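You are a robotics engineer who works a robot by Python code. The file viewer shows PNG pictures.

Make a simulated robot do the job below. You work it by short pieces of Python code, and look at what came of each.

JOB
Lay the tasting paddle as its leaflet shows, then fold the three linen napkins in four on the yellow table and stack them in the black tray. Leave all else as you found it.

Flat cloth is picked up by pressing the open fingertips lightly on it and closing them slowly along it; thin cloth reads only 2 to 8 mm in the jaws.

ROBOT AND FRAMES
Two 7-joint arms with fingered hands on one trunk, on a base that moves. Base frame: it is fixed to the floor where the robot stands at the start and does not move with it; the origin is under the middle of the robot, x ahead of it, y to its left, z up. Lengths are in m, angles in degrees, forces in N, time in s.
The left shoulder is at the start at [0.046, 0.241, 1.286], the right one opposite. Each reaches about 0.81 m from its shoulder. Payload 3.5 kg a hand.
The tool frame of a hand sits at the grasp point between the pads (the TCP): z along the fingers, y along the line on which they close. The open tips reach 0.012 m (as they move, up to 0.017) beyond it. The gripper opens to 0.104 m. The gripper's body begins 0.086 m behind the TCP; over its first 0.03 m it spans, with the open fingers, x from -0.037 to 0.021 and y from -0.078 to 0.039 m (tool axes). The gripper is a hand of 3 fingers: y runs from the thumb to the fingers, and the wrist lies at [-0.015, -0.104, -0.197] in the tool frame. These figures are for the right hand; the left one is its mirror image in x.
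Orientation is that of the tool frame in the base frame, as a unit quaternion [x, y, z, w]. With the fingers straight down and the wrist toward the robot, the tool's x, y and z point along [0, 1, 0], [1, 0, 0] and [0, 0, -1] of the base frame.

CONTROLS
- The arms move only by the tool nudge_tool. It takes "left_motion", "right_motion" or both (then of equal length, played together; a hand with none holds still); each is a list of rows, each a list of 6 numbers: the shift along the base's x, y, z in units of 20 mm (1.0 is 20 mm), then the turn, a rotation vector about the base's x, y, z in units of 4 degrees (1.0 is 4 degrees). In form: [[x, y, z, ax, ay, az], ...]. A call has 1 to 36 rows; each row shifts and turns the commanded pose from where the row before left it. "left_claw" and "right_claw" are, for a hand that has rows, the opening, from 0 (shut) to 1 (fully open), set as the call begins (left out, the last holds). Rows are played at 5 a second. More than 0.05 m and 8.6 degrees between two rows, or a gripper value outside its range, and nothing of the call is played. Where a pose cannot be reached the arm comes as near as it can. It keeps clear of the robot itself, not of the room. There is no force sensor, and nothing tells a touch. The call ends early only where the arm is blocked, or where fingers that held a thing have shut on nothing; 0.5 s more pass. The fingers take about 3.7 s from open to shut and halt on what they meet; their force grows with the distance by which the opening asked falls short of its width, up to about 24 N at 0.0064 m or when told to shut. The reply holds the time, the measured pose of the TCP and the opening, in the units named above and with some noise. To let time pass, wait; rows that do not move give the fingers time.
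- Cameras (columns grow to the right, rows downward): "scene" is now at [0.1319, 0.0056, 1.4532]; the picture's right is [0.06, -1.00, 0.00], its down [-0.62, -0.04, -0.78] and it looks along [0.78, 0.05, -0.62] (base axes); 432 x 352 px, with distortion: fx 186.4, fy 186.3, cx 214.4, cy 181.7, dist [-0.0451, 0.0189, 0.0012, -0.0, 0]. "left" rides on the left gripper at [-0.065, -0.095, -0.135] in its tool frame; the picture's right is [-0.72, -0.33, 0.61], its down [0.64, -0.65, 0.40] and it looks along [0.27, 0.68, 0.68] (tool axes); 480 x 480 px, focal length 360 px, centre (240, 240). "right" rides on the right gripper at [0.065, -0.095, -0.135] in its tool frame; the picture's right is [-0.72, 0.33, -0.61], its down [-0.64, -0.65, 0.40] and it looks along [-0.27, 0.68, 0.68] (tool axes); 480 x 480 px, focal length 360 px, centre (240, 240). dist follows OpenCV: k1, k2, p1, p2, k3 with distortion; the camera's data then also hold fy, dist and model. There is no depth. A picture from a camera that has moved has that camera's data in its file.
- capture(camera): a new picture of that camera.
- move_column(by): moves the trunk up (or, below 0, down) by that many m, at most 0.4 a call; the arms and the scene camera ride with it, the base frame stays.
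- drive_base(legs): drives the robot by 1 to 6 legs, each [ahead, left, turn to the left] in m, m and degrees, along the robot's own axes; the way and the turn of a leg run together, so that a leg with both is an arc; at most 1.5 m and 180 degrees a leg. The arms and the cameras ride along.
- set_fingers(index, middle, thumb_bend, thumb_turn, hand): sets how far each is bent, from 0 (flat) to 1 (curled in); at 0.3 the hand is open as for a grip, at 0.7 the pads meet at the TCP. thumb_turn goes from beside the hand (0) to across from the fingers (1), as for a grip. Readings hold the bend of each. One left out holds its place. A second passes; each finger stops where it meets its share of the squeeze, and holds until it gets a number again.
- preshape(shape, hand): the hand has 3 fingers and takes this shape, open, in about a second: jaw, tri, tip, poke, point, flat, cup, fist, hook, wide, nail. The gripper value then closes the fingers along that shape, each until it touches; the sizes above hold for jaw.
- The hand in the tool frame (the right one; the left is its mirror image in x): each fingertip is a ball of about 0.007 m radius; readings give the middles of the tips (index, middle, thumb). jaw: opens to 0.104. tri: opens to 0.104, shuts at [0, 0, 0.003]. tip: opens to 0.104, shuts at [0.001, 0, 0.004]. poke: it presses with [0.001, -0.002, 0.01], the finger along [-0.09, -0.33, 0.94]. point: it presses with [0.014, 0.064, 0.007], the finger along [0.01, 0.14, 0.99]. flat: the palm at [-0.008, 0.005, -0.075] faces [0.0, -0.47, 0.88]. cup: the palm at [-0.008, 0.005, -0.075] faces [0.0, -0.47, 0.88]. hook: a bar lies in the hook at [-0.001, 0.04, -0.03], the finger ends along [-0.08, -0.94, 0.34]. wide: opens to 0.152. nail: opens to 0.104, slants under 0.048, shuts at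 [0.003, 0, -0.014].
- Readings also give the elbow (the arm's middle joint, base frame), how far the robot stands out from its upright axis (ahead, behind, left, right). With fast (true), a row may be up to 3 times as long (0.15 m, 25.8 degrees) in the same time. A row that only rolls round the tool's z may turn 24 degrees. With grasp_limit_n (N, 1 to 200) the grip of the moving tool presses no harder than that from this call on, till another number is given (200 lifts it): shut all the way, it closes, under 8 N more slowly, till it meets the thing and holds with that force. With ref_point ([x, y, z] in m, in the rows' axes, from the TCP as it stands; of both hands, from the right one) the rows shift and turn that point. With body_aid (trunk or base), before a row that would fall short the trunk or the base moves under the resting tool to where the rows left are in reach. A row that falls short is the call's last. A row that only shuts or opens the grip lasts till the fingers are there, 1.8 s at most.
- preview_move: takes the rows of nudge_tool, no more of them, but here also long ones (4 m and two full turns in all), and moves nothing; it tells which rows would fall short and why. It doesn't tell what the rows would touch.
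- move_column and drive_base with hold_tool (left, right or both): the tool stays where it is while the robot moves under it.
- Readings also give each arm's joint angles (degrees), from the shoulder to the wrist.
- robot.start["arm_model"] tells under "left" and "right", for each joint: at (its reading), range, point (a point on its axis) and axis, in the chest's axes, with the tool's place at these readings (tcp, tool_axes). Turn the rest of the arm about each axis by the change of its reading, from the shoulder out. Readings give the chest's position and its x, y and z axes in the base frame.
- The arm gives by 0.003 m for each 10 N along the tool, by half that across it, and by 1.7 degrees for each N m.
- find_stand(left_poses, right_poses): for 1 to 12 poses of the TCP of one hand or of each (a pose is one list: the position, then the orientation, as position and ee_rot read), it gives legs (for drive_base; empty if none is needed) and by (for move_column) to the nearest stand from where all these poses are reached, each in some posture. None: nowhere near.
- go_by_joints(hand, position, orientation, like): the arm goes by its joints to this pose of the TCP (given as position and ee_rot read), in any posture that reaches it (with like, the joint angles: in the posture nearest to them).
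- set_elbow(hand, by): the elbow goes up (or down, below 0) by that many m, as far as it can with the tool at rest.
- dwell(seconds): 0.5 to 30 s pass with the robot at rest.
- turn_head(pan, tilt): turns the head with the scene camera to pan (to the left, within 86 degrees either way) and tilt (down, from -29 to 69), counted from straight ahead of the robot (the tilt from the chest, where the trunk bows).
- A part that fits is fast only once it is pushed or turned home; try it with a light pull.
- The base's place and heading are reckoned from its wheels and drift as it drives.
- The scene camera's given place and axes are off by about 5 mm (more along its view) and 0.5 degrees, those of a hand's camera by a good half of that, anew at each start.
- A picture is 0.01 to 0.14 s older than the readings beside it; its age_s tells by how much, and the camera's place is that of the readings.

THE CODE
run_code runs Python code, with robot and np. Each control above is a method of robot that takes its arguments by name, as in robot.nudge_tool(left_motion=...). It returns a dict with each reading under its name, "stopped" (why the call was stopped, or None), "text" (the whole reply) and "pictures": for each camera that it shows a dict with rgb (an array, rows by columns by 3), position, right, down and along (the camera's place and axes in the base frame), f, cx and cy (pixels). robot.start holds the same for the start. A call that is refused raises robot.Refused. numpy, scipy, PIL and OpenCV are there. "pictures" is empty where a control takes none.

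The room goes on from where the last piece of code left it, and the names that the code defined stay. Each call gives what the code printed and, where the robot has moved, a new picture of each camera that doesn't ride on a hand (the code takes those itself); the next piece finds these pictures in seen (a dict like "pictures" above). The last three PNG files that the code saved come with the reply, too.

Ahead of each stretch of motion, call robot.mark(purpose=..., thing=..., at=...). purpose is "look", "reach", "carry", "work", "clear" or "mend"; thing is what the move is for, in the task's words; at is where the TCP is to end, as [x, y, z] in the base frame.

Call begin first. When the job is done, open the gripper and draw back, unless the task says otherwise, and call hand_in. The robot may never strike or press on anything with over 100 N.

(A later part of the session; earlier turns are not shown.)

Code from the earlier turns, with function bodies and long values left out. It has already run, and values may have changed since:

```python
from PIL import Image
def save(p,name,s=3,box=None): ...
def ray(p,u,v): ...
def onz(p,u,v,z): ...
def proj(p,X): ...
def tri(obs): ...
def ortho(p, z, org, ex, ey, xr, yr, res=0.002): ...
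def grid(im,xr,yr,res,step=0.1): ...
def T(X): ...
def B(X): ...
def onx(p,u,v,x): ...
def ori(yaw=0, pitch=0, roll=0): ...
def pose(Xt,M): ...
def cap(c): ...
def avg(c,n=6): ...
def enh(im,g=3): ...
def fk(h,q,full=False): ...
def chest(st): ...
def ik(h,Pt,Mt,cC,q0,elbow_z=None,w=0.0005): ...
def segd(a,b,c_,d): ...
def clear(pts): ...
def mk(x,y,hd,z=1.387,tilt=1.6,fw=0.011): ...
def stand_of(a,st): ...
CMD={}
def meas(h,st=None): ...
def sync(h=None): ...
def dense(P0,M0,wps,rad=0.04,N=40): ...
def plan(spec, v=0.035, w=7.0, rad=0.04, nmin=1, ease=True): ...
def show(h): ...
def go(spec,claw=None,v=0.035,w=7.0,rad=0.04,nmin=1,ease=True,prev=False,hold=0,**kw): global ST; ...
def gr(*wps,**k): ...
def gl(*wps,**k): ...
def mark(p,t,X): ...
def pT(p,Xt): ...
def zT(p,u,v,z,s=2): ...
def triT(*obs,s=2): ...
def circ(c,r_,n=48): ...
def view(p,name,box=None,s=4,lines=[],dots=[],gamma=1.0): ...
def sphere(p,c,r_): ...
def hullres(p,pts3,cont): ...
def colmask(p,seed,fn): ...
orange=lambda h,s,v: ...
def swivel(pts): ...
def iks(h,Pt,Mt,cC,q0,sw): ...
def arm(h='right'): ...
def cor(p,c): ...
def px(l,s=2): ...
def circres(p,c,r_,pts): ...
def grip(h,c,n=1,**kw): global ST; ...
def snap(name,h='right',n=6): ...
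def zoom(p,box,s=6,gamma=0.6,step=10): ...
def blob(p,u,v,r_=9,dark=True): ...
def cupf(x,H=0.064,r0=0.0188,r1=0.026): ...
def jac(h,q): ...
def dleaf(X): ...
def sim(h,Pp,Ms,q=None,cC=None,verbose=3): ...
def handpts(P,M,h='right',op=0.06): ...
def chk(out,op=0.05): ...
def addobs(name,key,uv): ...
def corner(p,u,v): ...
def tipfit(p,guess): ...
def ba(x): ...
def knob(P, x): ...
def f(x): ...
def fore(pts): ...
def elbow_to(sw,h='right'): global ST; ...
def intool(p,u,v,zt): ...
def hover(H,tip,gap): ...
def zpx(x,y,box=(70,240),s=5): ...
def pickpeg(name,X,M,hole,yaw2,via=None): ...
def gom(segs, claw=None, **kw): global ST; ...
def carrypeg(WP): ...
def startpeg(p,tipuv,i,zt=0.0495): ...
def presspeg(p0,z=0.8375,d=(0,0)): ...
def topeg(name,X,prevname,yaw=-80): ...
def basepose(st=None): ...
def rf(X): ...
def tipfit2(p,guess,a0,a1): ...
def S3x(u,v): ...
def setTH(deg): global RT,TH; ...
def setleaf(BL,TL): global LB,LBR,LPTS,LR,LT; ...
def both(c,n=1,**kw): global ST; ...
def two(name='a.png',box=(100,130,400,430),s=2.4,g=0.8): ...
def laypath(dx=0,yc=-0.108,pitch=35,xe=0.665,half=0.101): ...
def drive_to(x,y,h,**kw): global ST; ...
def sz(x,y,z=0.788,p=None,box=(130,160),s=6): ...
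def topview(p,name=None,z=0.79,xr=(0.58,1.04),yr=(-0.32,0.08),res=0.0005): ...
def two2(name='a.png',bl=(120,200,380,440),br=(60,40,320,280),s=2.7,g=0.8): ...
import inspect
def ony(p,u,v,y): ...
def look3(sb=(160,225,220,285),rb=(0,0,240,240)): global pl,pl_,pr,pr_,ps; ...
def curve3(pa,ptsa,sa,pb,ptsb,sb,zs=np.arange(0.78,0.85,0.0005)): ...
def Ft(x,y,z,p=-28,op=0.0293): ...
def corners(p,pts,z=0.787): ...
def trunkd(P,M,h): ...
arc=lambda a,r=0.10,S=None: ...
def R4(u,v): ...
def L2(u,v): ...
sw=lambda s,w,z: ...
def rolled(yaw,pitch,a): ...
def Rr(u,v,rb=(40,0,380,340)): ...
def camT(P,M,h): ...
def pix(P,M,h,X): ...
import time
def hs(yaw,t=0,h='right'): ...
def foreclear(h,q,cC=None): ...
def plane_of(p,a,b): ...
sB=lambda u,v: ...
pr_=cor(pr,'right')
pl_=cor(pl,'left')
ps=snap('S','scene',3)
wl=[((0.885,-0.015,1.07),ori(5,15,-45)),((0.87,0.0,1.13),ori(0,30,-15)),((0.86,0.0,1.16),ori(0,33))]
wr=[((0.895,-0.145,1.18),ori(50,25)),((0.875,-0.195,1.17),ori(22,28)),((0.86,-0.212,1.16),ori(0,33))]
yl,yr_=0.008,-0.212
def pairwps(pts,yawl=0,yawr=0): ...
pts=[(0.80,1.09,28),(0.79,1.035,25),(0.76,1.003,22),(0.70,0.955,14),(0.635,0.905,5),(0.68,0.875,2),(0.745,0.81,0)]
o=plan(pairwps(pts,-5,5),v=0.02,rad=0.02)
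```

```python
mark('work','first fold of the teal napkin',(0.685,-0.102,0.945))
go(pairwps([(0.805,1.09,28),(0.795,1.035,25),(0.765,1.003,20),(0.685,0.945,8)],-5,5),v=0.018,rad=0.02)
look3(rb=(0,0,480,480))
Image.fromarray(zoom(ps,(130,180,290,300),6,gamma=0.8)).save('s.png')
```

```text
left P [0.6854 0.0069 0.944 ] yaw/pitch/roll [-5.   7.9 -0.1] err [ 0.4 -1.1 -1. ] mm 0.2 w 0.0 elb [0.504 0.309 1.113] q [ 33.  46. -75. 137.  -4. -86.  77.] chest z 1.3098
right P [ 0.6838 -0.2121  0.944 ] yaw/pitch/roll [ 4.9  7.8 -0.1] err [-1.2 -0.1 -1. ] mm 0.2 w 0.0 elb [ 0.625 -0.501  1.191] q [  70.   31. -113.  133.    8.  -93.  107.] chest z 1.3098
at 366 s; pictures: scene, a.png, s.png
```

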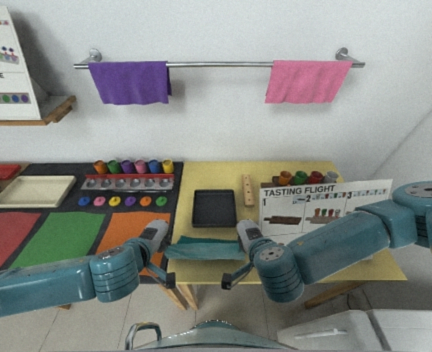

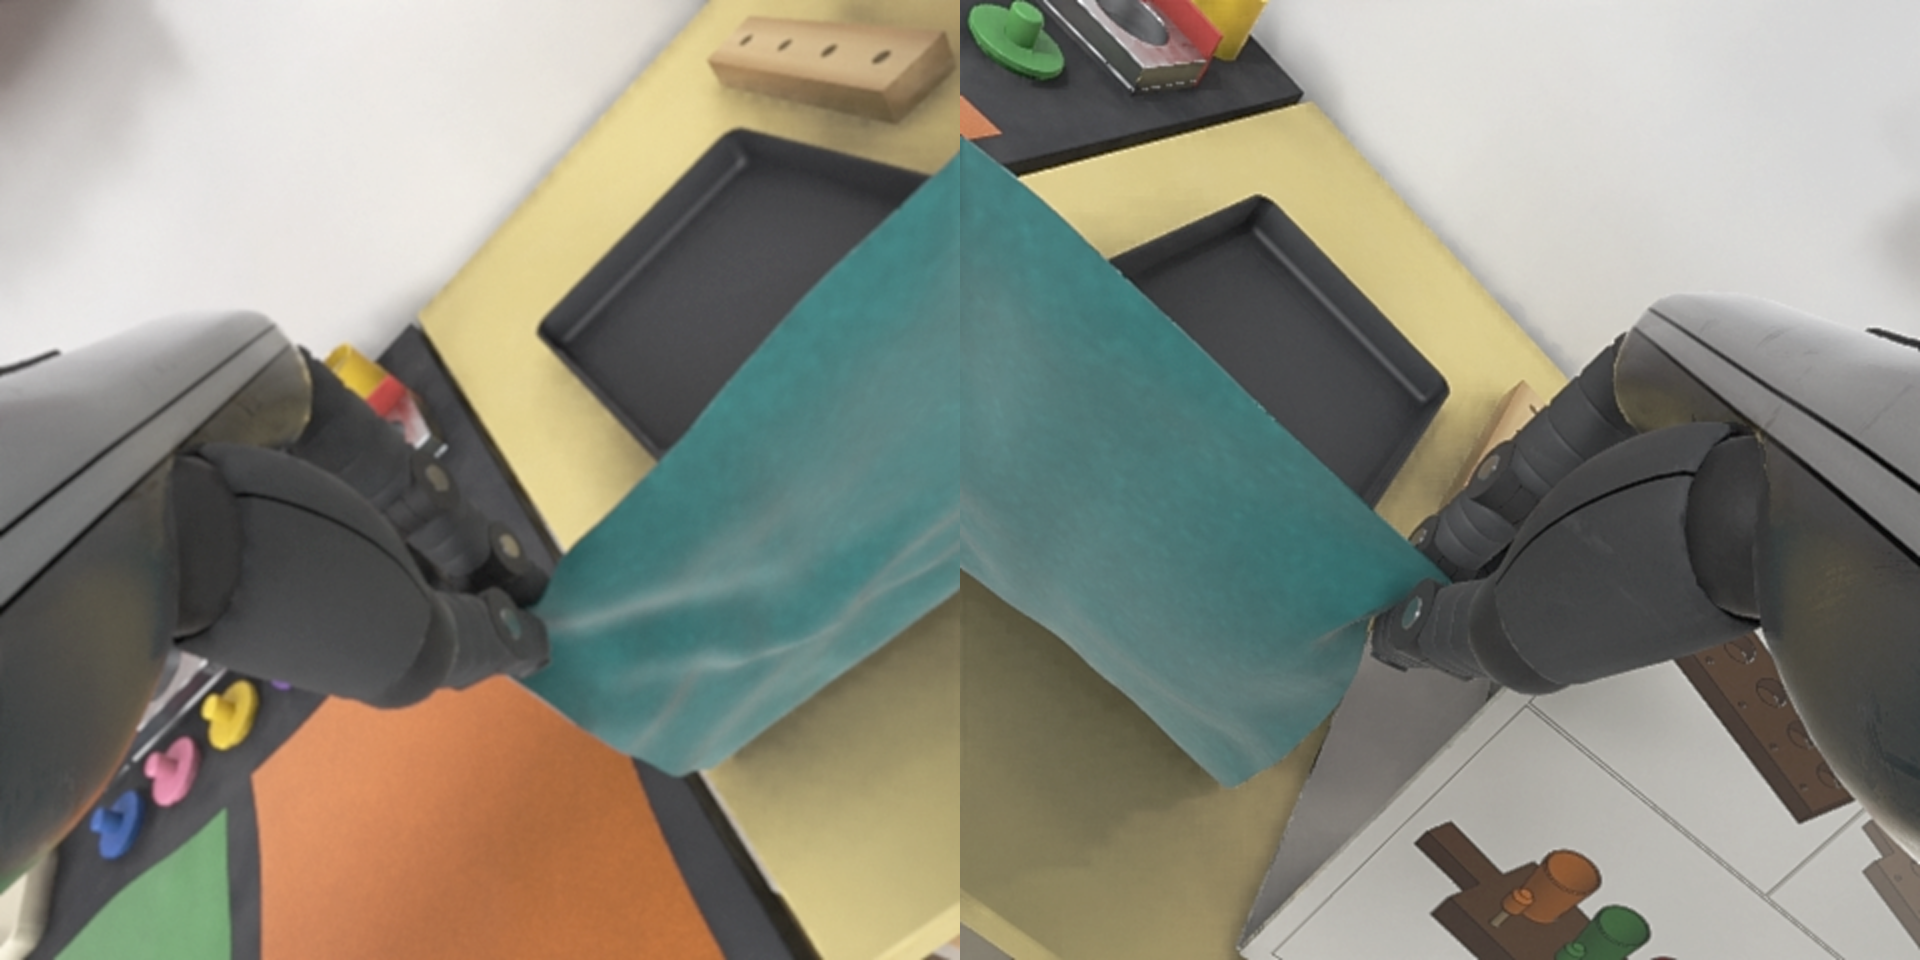

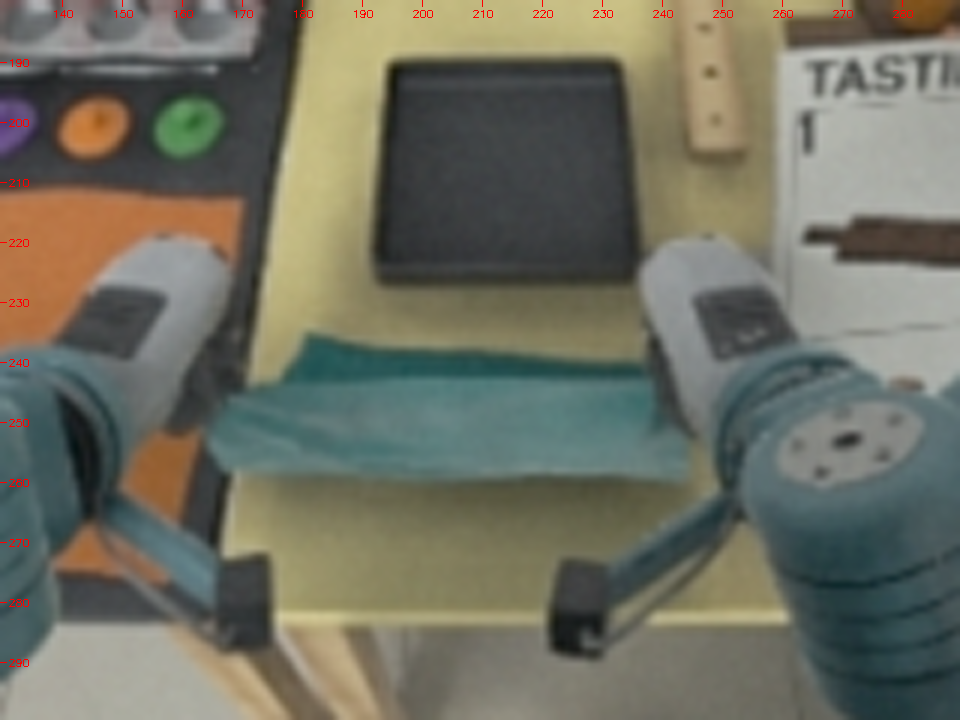

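```python
for u,v in ((181,235.5),(210,238.5),(237,241),(168,258),(244,259.5)): print(T(onz(ps,u,v,0.784)).round(3))
print(zT(pl_,680,777,0.80),zT(pr_,1230-960,788,0.80))
mark('work','first fold of the teal napkin',(0.63,-0.102,0.905))
go({'left':[((0.622,0.011,0.907),ori(-8,0))],'right':[((0.636,-0.209,0.907),ori(8,0))]},v=0.014)
look3(rb=(0,0,480,480))
topview(ps,'s.png',z=0.784,xr=(0.58,0.85),yr=(-0.30,0.08),res=0.0004);
```

```text
[ 0.786 -0.001  0.784]
[ 0.773 -0.114  0.784]
[ 0.762 -0.217  0.784]
[0.699 0.036 0.784]
[ 0.693 -0.237  0.784]
[0.7019 0.0332 0.8   ] [ 0.6901 -0.2378  0.8   ]
left P [0.6227 0.0097 0.9064] yaw/pitch/roll [-7.8 -0.1 -0.3] err [ 0.7 -1.3 -0.6] mm 0.4 w 0.0 elb [0.481 0.317 1.109] q [ 28.  48. -80. 139.  -4. -85.  77.] chest z 1.3094
right P [ 0.635  -0.2093  0.9061] yaw/pitch/roll [ 8.2 -0.2  0.2] err [-1.  -0.3 -0.9] mm 0.3 w 0.0 elb [ 0.617 -0.498  1.171] q [  66.   30. -116.  132.   10.  -90.  107.] chest z 1.3094
at 368 s; pictures: scene, a.png, s.png
```

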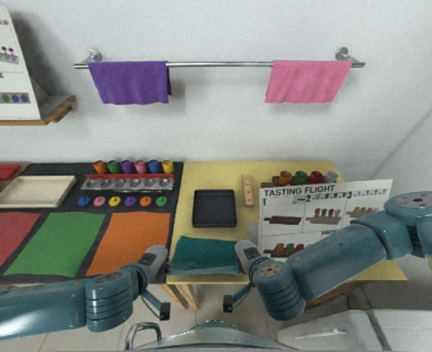

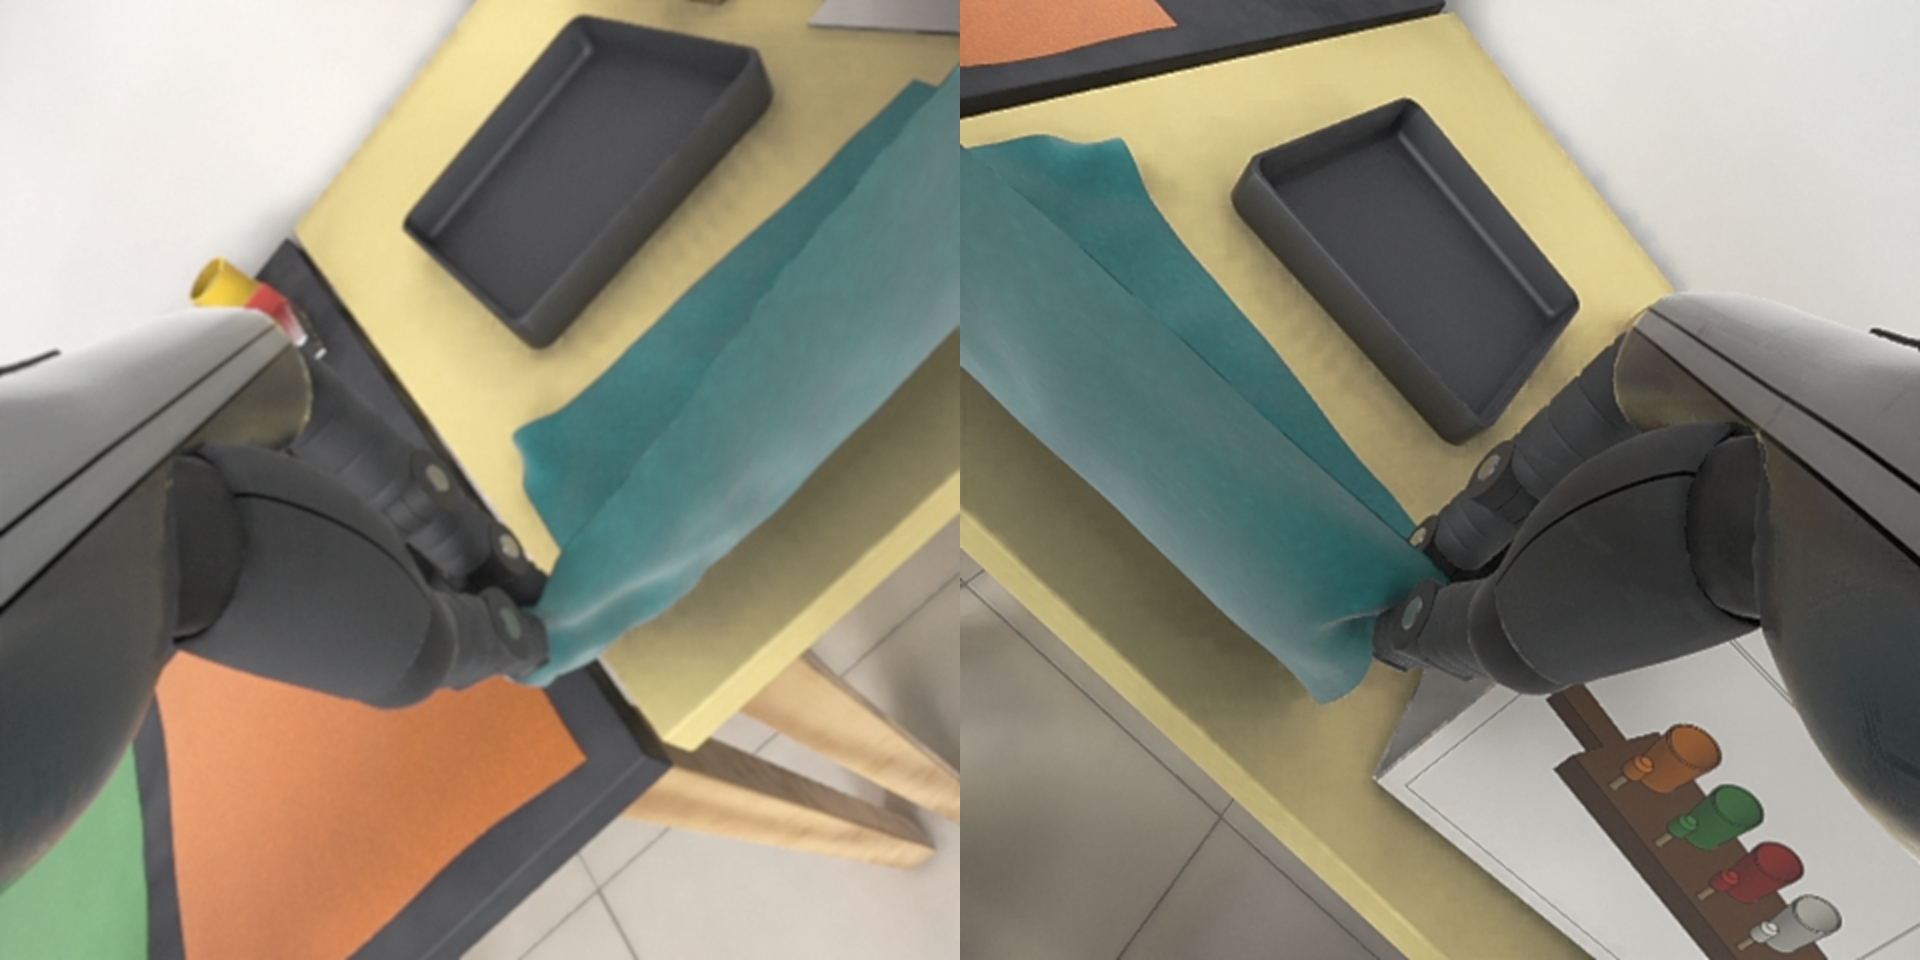

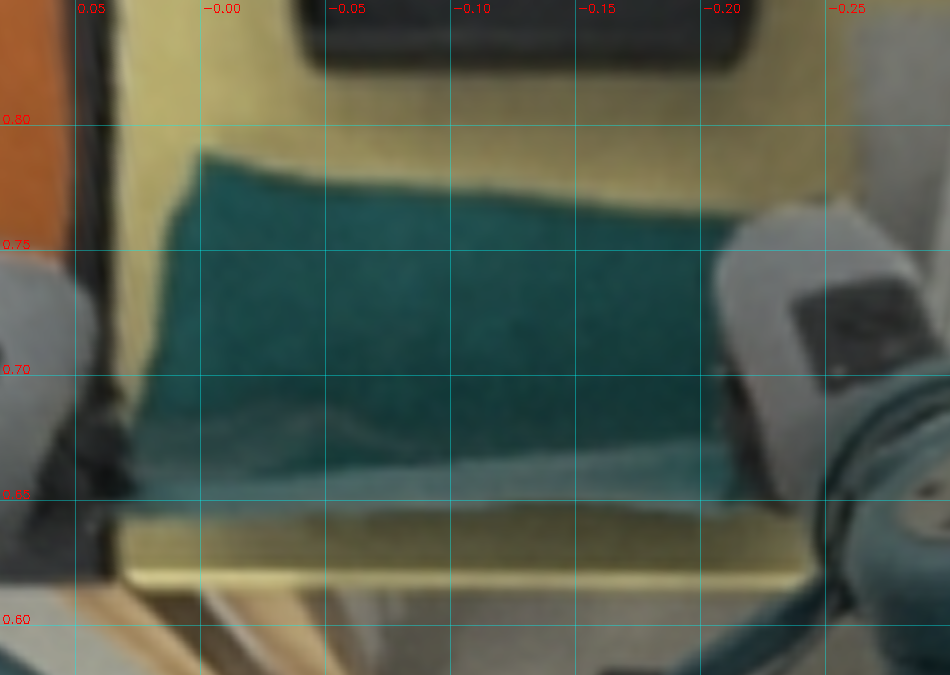

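```python
X,e=tri([(pl_,*L2(513,438)),(pr_,*L2(1122-960,139))]);print('BL',T(X).round(4),e)
print('BR',zT(pl_,913,80,0.784))
for u,v in ((560,408),(650,325),(750,235),(850,140)): print(zT(pl_,u,v,0.784).round(4))
print('left edge',zT(pl_,524,485,0.786),zT(pl_,558,545,0.784),'right bend',zT(pr_,1322-960,703,0.79))
print('leaflet corner',zT(pr_,1376-960,777,0.785))
Image.fromarray(view(pr_,None,(170,250,290,370),8,gamma=0.6)).save('a.png')
```

```text
BL [ 0.79   -0.004   0.7888] [0.0013, 0.0013]
BR [ 0.7612 -0.2381  0.784 ]
[ 0.7828 -0.0315  0.784 ]
[ 0.7764 -0.09    0.784 ]
[ 0.7688 -0.1488  0.784 ]
[ 0.764  -0.2049  0.784 ]
left edge [0.7624 0.0075 0.786 ] [0.723  0.0134 0.784 ] right bend [ 0.6588 -0.2388  0.79  ]
leaflet corner [ 0.6547 -0.2762  0.785 ]
at 368 s; pictures: a.png
```

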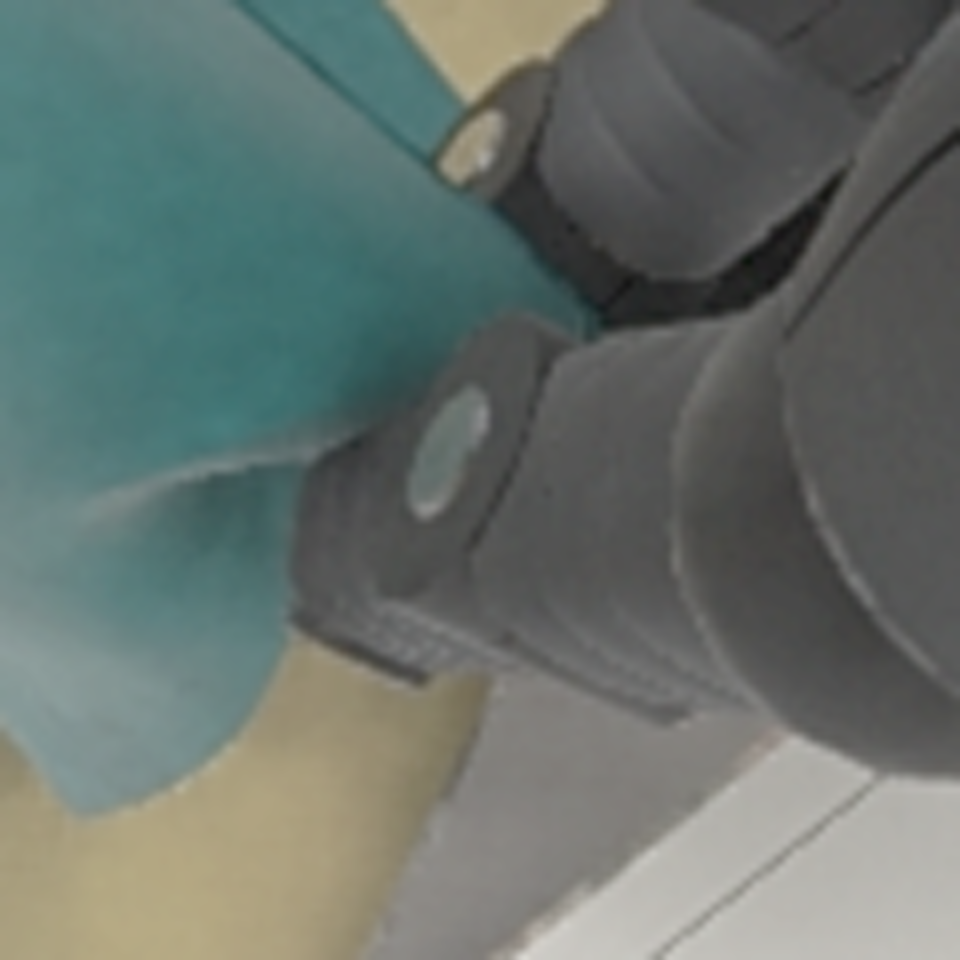

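```python
wr=[((0.668,-0.213,0.893),ori(5,-3,-8)),((0.712,-0.219,0.855),ori(0,-6,-15)),((0.739,-0.222,0.817),ori(-3,-8,-15)),((0.745,-0.223,0.803),ori(-3,-8,-15))]
wl=[((0.675,0.007,0.896),ori(-8,-3,-5)),((0.732,0.0,0.858),ori(-8,-6,-10)),((0.762,-0.003,0.818),ori(-8,-8,-10)),((0.769,-0.004,0.803),ori(-8,-8,-10))]
o=plan({'left':wl,'right':wr},v=0.014,rad=0.015)
print([dleaf(handpts(P,M,'right',0.02)).round(3) for P,M in zip(o['right'][1],o['right'][2])])
print([np.linalg.norm(camT(a,b,'left')[0]-camT(c,d,'right')[0]).round(3) for a,b,c,d in zip(*o['left'][1:],*o['right'][1:])])
sim('right',o['right'][1],o['right'][2],verbose=5);sim('left',o['left'][1],o['left'][2],verbose=5);
```

```text
[np.float64(0.077), np.float64(0.073), np.float64(0.066), np.float64(0.059), np.float64(0.053), np.float64(0.046), np.float64(0.041), np.float64(0.039), np.float64(0.039), np.float64(0.037), np.float64(0.036), np.float64(0.038), np.float64(0.042), np.float64(0.048), np.float64(0.05), np.float64(0.049)]
[np.float64(0.119), np.float64(0.116), np.float64(0.113), np.float64(0.109), np.float64(0.107), np.float64(0.105), np.float64(0.103), np.float64(0.101), np.float64(0.1), np.float64(0.099), np.float64(0.098), np.float64(0.096), np.float64(0.095), np.float64(0.093), np.float64(0.093), np.float64(0.093)]
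0 [ 0.636 -0.209  0.907] [  66.   30. -116.  132.   10.  -90.  107.] err 0.000 sw 84 elb [ 0.62 -0.5   1.17] leaf: fore 0.245 hand 0.105 cam 0.267
5 [ 0.673 -0.214  0.888] [  68.   24. -112.  120.   21.  -92.  102.] err 0.000 sw 86 elb [ 0.63 -0.47  1.17] leaf: fore 0.230 hand 0.073 cam 0.233
10 [ 0.716 -0.219  0.849] [  66.   18. -111.  103.   27.  -89.   98.] err 0.000 sw 87 elb [ 0.64 -0.44  1.16] leaf: fore 0.179 hand 0.058 cam 0.192
15 [ 0.745 -0.223  0.803] [  63.   14. -111.   88.   28.  -80.   95.] err 0.000 sw 89 elb [ 0.63 -0.42  1.15] leaf: fore 0.136 hand 0.066 cam 0.166
0 [0.622 0.011 0.907] [ 28.  48. -80. 139.  -4. -85.  77.] err 0.000 sw -61 elb [0.48 0.32 1.11] leaf: fore 0.422 hand 0.301 cam 0.344
5 [0.682 0.006 0.891] [ 35.  48. -75. 127.  12. -71.  74.] err 0.000 sw -69 elb [0.5  0.32 1.12] leaf: fore 0.388 hand 0.282 cam 0.306
10 [ 0.737 -0.     0.851] [ 38.  43. -74. 109.  22. -57.  68.] err 0.000 sw -72 elb [0.53 0.3  1.12] leaf: fore 0.358 hand 0.276 cam 0.271
15 [ 0.769 -0.004  0.803] [ 40.  36. -75.  93.  25. -49.  62.] err 0.000 sw -72 elb [0.54 0.27 1.1 ] leaf: fore 0.336 hand 0.285 cam 0.248
at 368 s; pictures: none, as the robot has not moved
```

```python
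print(wl); print(wr)
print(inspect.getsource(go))
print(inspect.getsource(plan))
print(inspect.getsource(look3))
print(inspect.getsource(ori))
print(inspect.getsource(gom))
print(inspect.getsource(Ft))
show()
look3()
```

```text
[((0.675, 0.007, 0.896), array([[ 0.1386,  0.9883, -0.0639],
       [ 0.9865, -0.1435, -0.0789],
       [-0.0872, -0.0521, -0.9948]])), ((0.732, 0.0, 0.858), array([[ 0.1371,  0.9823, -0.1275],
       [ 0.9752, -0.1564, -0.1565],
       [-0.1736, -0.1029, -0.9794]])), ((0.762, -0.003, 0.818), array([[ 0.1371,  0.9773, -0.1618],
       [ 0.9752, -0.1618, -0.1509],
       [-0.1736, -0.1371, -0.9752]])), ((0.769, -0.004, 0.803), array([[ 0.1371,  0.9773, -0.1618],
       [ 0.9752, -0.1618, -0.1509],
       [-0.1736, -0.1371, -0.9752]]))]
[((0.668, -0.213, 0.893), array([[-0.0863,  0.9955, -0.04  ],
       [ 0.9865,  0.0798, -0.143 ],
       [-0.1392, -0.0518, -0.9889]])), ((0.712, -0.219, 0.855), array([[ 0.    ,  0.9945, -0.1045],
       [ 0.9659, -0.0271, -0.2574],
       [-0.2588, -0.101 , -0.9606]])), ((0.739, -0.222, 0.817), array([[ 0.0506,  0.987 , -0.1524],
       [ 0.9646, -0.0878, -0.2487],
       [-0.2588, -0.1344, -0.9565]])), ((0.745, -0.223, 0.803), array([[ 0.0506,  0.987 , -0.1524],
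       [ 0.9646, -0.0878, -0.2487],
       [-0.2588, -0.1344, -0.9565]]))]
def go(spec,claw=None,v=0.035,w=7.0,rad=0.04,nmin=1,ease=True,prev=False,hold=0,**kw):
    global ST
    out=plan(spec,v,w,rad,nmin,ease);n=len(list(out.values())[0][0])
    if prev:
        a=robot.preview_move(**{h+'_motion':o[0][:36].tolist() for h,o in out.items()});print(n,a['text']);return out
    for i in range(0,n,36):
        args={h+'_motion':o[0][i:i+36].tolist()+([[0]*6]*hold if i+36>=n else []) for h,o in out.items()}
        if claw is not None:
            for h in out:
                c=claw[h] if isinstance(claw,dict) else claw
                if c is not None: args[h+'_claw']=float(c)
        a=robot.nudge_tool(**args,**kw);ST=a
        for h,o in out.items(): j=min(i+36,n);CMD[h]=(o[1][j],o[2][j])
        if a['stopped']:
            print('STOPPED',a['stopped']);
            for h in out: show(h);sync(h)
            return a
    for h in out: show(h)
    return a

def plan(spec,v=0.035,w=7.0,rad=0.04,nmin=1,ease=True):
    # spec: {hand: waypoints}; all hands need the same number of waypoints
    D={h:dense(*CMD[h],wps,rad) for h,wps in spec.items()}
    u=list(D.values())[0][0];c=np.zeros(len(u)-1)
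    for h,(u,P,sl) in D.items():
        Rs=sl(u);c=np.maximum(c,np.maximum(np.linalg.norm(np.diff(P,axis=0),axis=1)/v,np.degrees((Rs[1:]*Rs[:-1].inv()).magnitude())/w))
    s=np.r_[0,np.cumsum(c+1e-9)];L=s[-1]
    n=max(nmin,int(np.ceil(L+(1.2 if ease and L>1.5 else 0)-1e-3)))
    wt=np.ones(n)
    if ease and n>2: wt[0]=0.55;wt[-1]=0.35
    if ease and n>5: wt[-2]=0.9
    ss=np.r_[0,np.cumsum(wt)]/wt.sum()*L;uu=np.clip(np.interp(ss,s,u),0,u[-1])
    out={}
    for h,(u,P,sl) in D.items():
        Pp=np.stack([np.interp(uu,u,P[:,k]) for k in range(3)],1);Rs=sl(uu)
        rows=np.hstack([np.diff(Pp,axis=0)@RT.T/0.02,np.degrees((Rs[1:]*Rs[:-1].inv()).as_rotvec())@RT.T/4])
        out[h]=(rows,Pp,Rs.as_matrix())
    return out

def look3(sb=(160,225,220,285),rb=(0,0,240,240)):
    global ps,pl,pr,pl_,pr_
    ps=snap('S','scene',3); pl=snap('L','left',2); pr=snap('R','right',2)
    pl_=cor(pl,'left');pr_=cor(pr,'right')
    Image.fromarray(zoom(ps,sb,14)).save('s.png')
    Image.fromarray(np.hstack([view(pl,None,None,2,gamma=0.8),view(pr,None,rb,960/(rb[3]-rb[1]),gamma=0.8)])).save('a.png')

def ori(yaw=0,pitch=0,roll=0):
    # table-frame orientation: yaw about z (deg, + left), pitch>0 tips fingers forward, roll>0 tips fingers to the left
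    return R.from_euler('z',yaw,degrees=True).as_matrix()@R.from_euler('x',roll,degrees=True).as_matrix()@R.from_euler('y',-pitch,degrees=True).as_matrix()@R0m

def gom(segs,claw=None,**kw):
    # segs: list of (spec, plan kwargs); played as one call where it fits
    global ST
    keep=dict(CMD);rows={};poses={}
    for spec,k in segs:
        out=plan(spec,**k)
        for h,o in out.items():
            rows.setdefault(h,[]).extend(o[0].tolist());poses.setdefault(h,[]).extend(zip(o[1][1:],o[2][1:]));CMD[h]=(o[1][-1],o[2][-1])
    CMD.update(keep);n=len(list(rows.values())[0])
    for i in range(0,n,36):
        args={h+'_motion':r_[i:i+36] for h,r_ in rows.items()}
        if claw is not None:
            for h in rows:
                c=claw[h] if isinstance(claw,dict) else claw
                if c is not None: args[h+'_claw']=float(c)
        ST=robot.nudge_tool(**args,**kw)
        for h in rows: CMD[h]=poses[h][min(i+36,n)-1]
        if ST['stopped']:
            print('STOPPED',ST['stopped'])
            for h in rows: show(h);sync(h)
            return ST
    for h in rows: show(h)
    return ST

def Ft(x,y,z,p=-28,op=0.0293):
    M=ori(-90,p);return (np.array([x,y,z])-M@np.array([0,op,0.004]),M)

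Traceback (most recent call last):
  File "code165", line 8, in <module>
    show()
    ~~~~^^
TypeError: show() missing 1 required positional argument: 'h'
at 368 s; pictures: none, as the robot has not moved
```

```python
show('left');show('right')
look3()
Image.fromarray(ps['rgb']).resize((1296,1056),Image.BICUBIC).save('b.png')
```

```text
left P [0.6227 0.0097 0.9064] yaw/pitch/roll [-7.8 -0.1 -0.3] err [ 0.7 -1.3 -0.6] mm 0.4 w 0.0 elb [0.481 0.317 1.109] q [ 28.  48. -80. 139.  -4. -85.  77.] chest z 1.3094
right P [ 0.635  -0.2093  0.9061] yaw/pitch/roll [ 8.2 -0.2  0.2] err [-1.  -0.3 -0.9] mm 0.3 w 0.0 elb [ 0.617 -0.498  1.171] q [  66.   30. -116.  132.   10.  -90.  107.] chest z 1.3094
at 368 s; pictures: s.png, a.png, b.png
```

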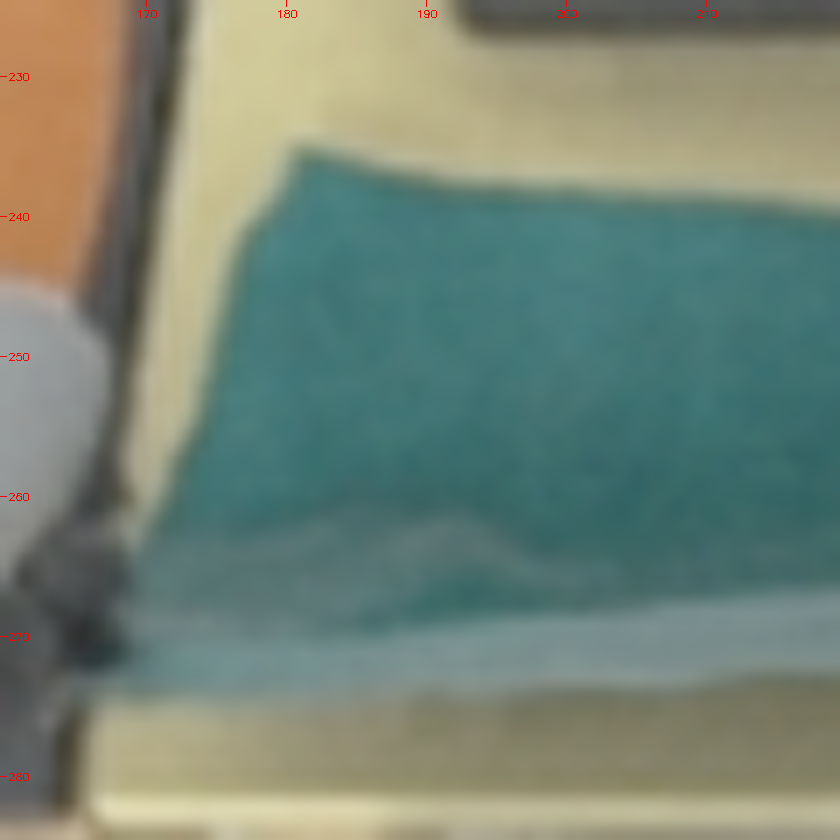

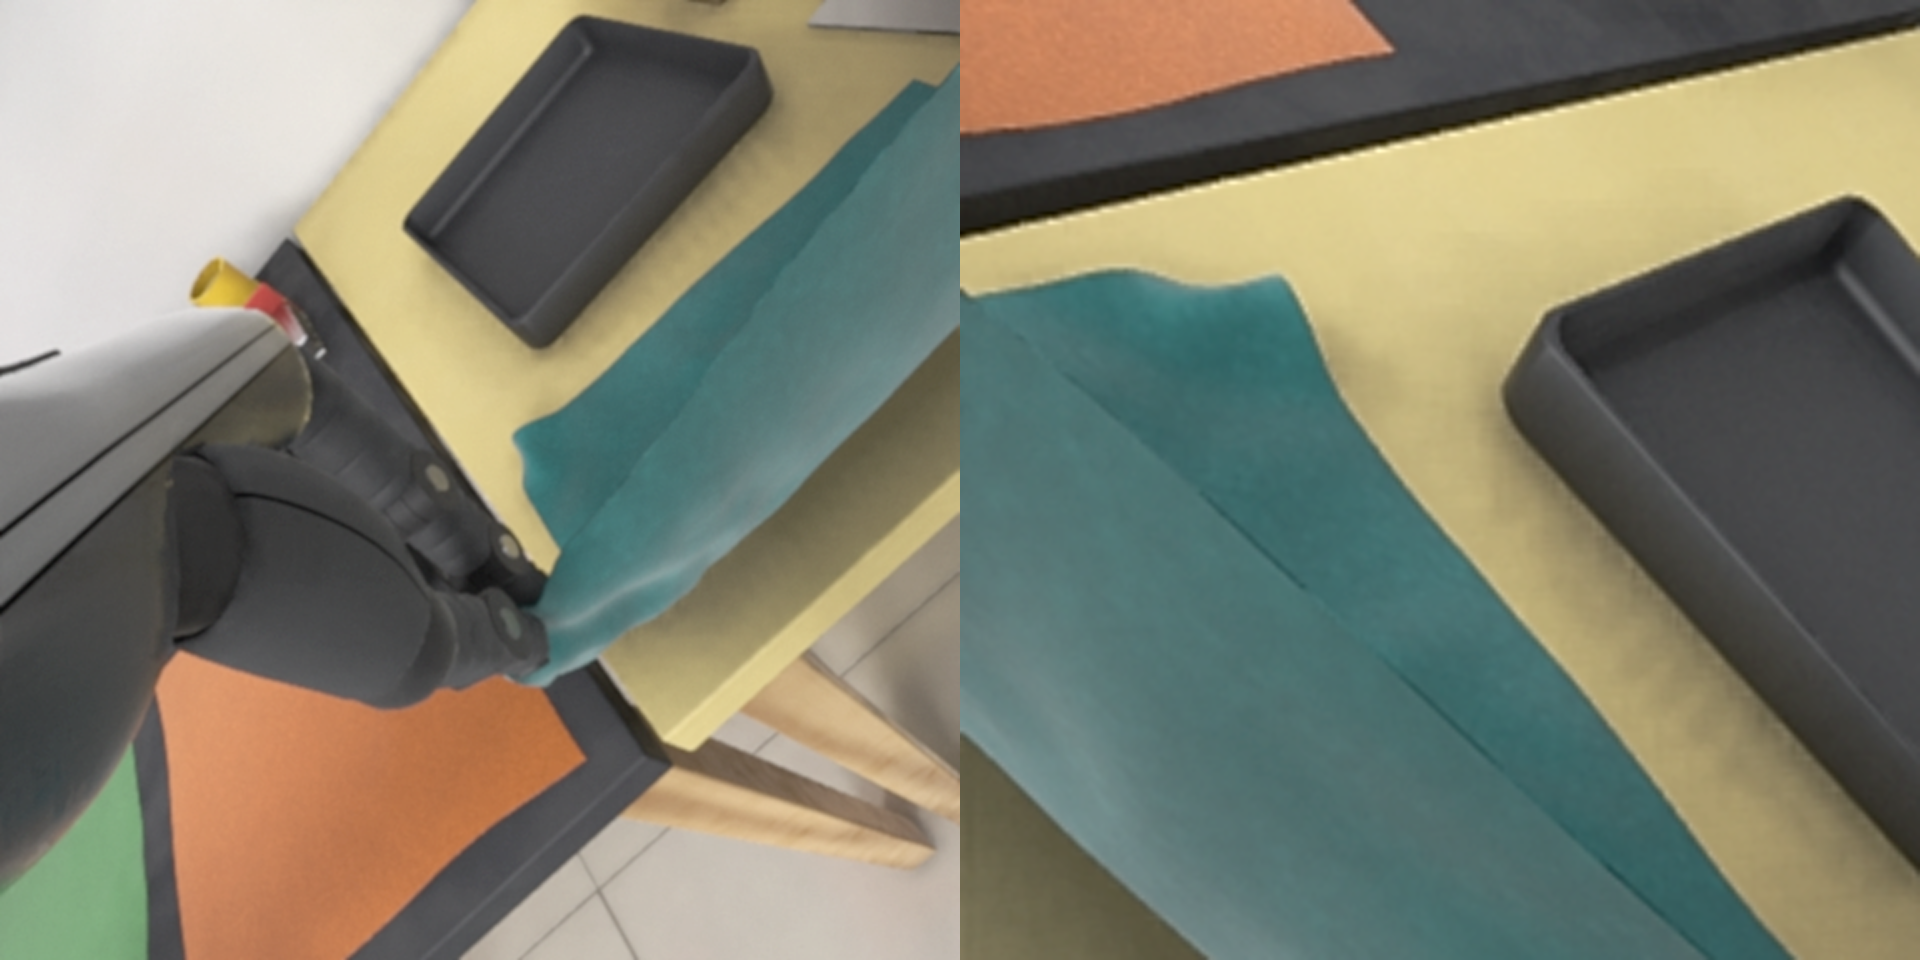

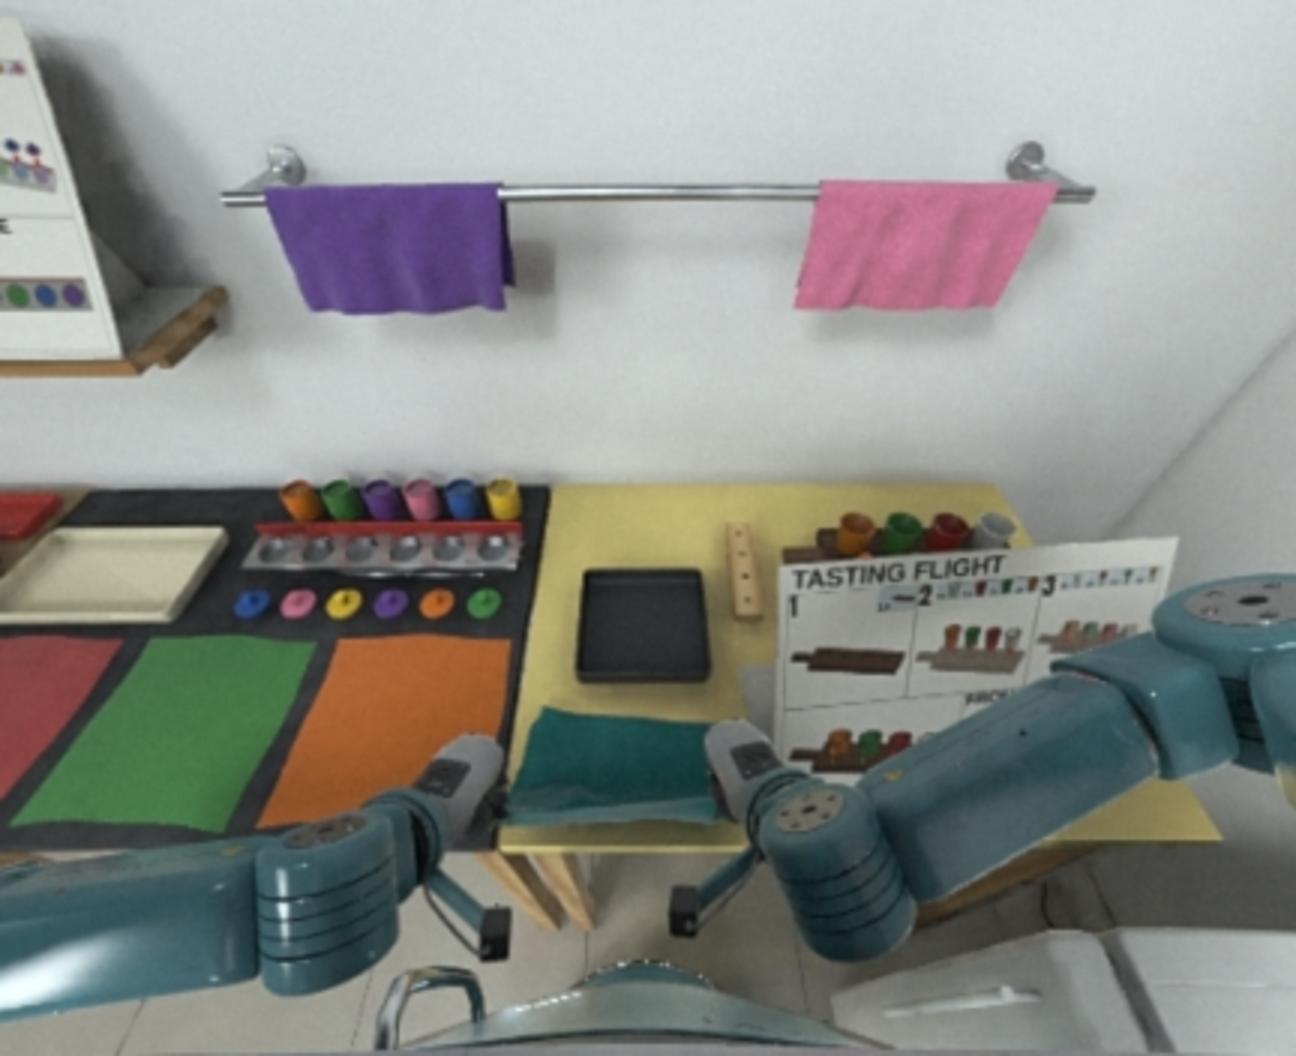

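```python
mark('work','teal napkin: first fold',wl[-1][0])
a=go({'left':wl,'right':wr},v=0.014,rad=0.015)
look3(sb=(160,215,260,295),rb=(0,0,480,480))
```

```text
left P [ 0.7696 -0.0052  0.8021] yaw/pitch/roll [ -7.9  -8.  -10.1] err [ 0.6 -1.2 -0.9] mm 0.1 w 0.0 elb [0.541 0.265 1.102] q [ 39.  36. -75.  92.  25. -49.  62.] chest z 1.3097
right P [ 0.7442 -0.2227  0.8022] yaw/pitch/roll [ -2.7  -8.  -15.1] err [-0.8  0.3 -0.8] mm 0.3 w 0.0 elb [ 0.629 -0.419  1.145] q [  62.   14. -110.   88.   28.  -80.   94.] chest z 1.3097
at 371 s; pictures: scene, s.png, a.png
```

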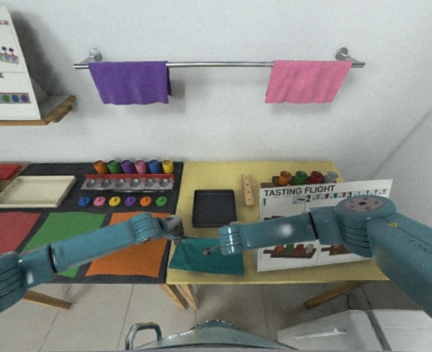

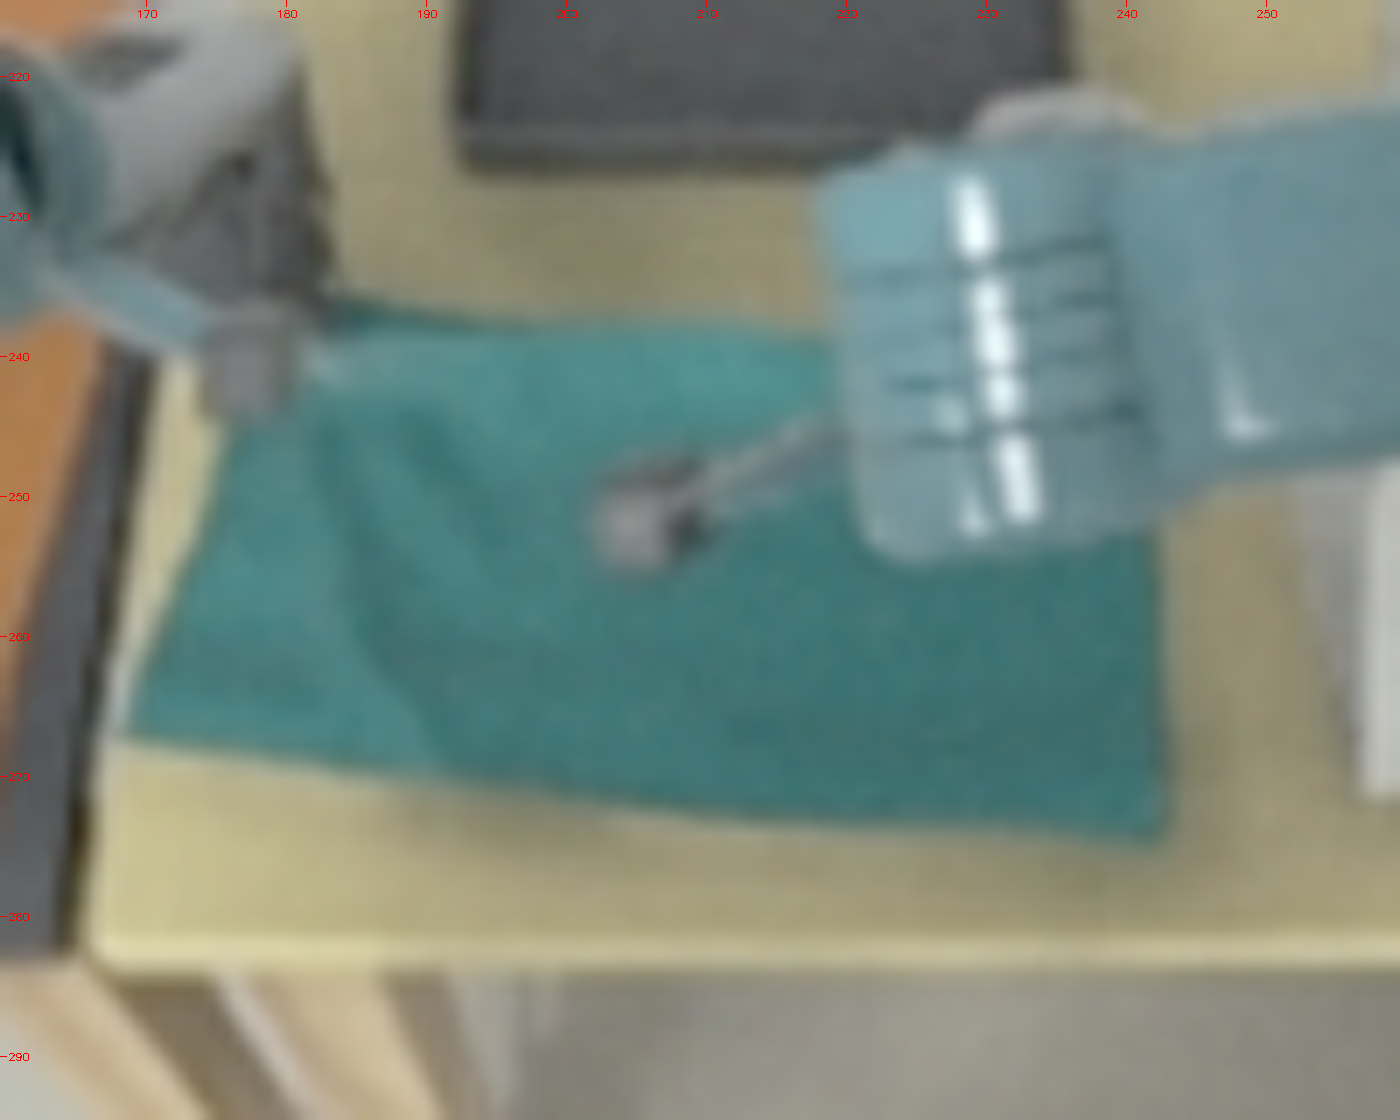

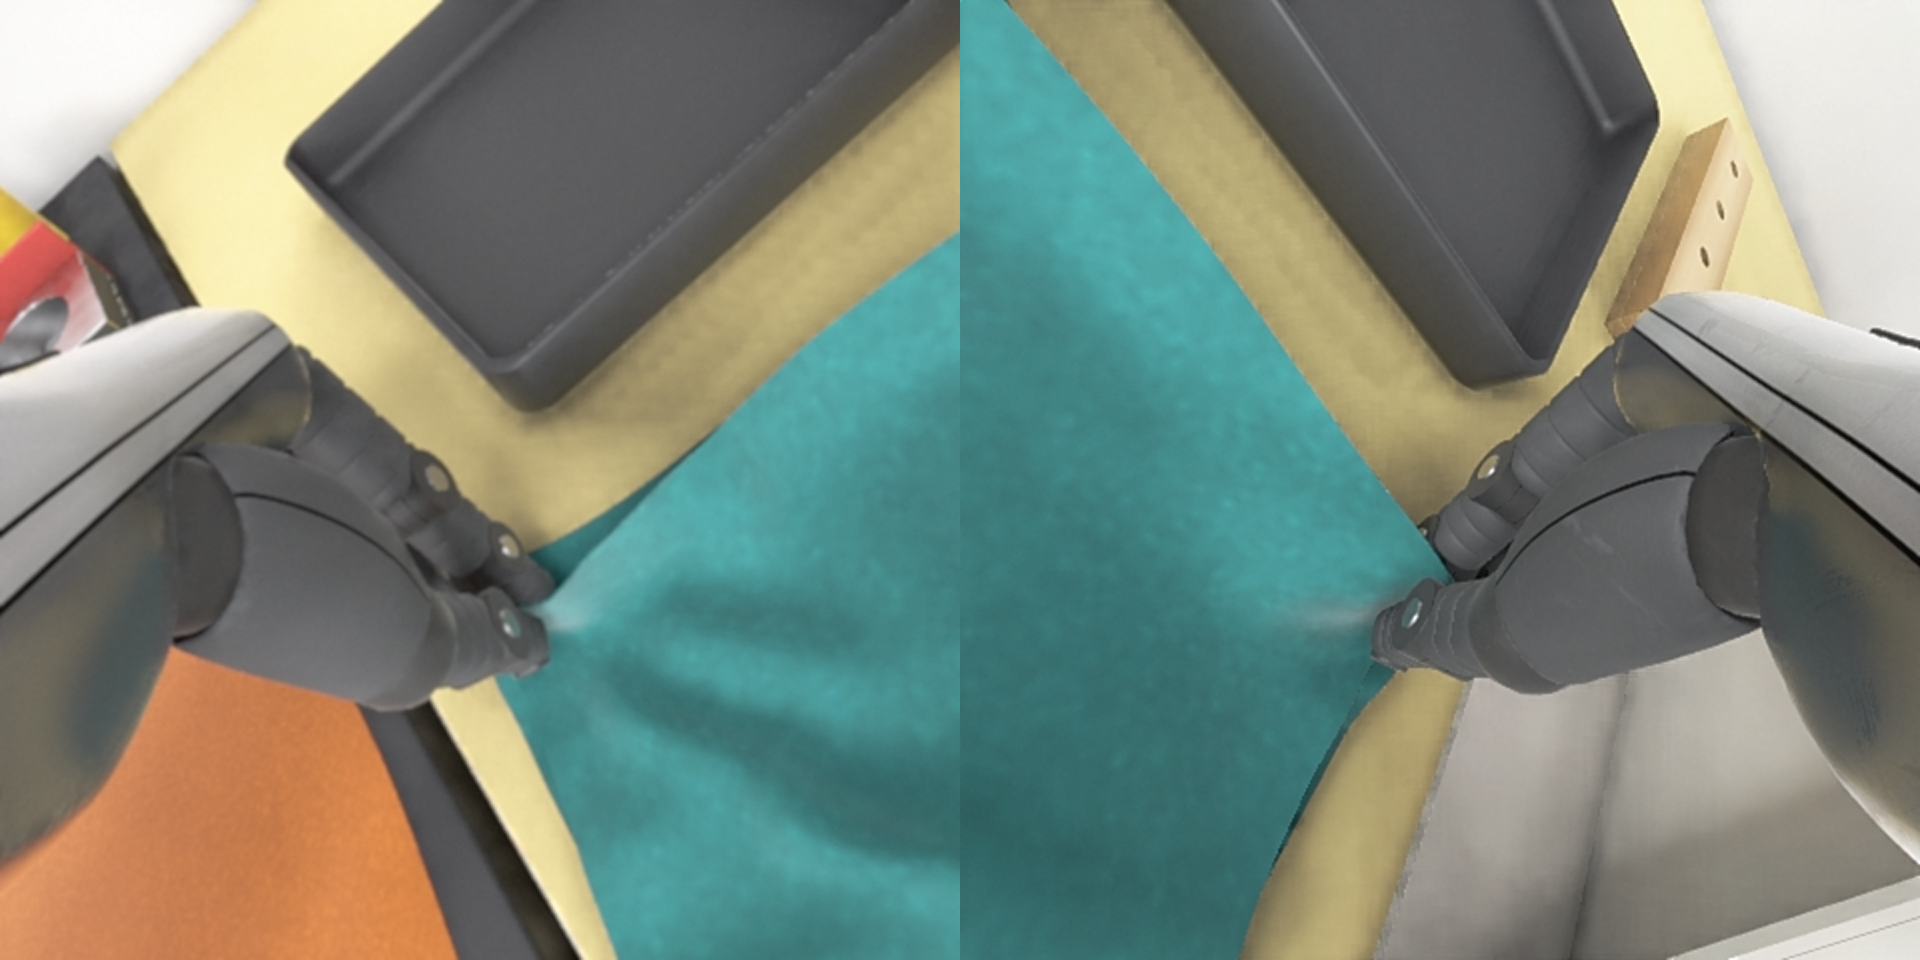

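```python
Pl,Ml=CMD['left'];Pr,Mr=CMD['right']
mark('clear','teal napkin',Pl+[0.02,0,0.09])
a=gom([({'left':[(Pl+[0.012,-0.001,0.001],Ml)],'right':[(Pr+[0.012,-0.001,0.001],Mr)]},dict(v=0.0025,ease=False)),
       ({'left':[(Pl+[0.026,-0.002,0.014],Ml),(Pl+[0.02,0.0,0.09],ori(-8,-4,-5))],'right':[(Pr+[0.026,-0.002,0.014],Mr),(Pr+[0.0,0.012,0.09],ori(0,-4,-12))]},dict(v=0.014,rad=0.01))],claw=0.25)
look3(sb=(160,215,260,295),rb=(0,0,480,480))
```

```text
left P [ 0.7901 -0.0054  0.892 ] yaw/pitch/roll [-8.  -4.1 -5.4] err [ 1.1 -1.4 -1. ] mm 0.4 w 0.0259 elb [0.561 0.278 1.13 ] q [ 47.  39. -73. 106.  26. -65.  64.] chest z 1.3098
right P [ 0.7439 -0.2111  0.8922] yaw/pitch/roll [  0.   -4.1 -12. ] err [-1.1 -0.1 -0.8] mm 0.1 w 0.0275 elb [ 0.644 -0.449  1.185] q [  70.   20. -107.  106.   29.  -88.   95.] chest z 1.3098
at 374 s; pictures: scene, s.png, a.png
```

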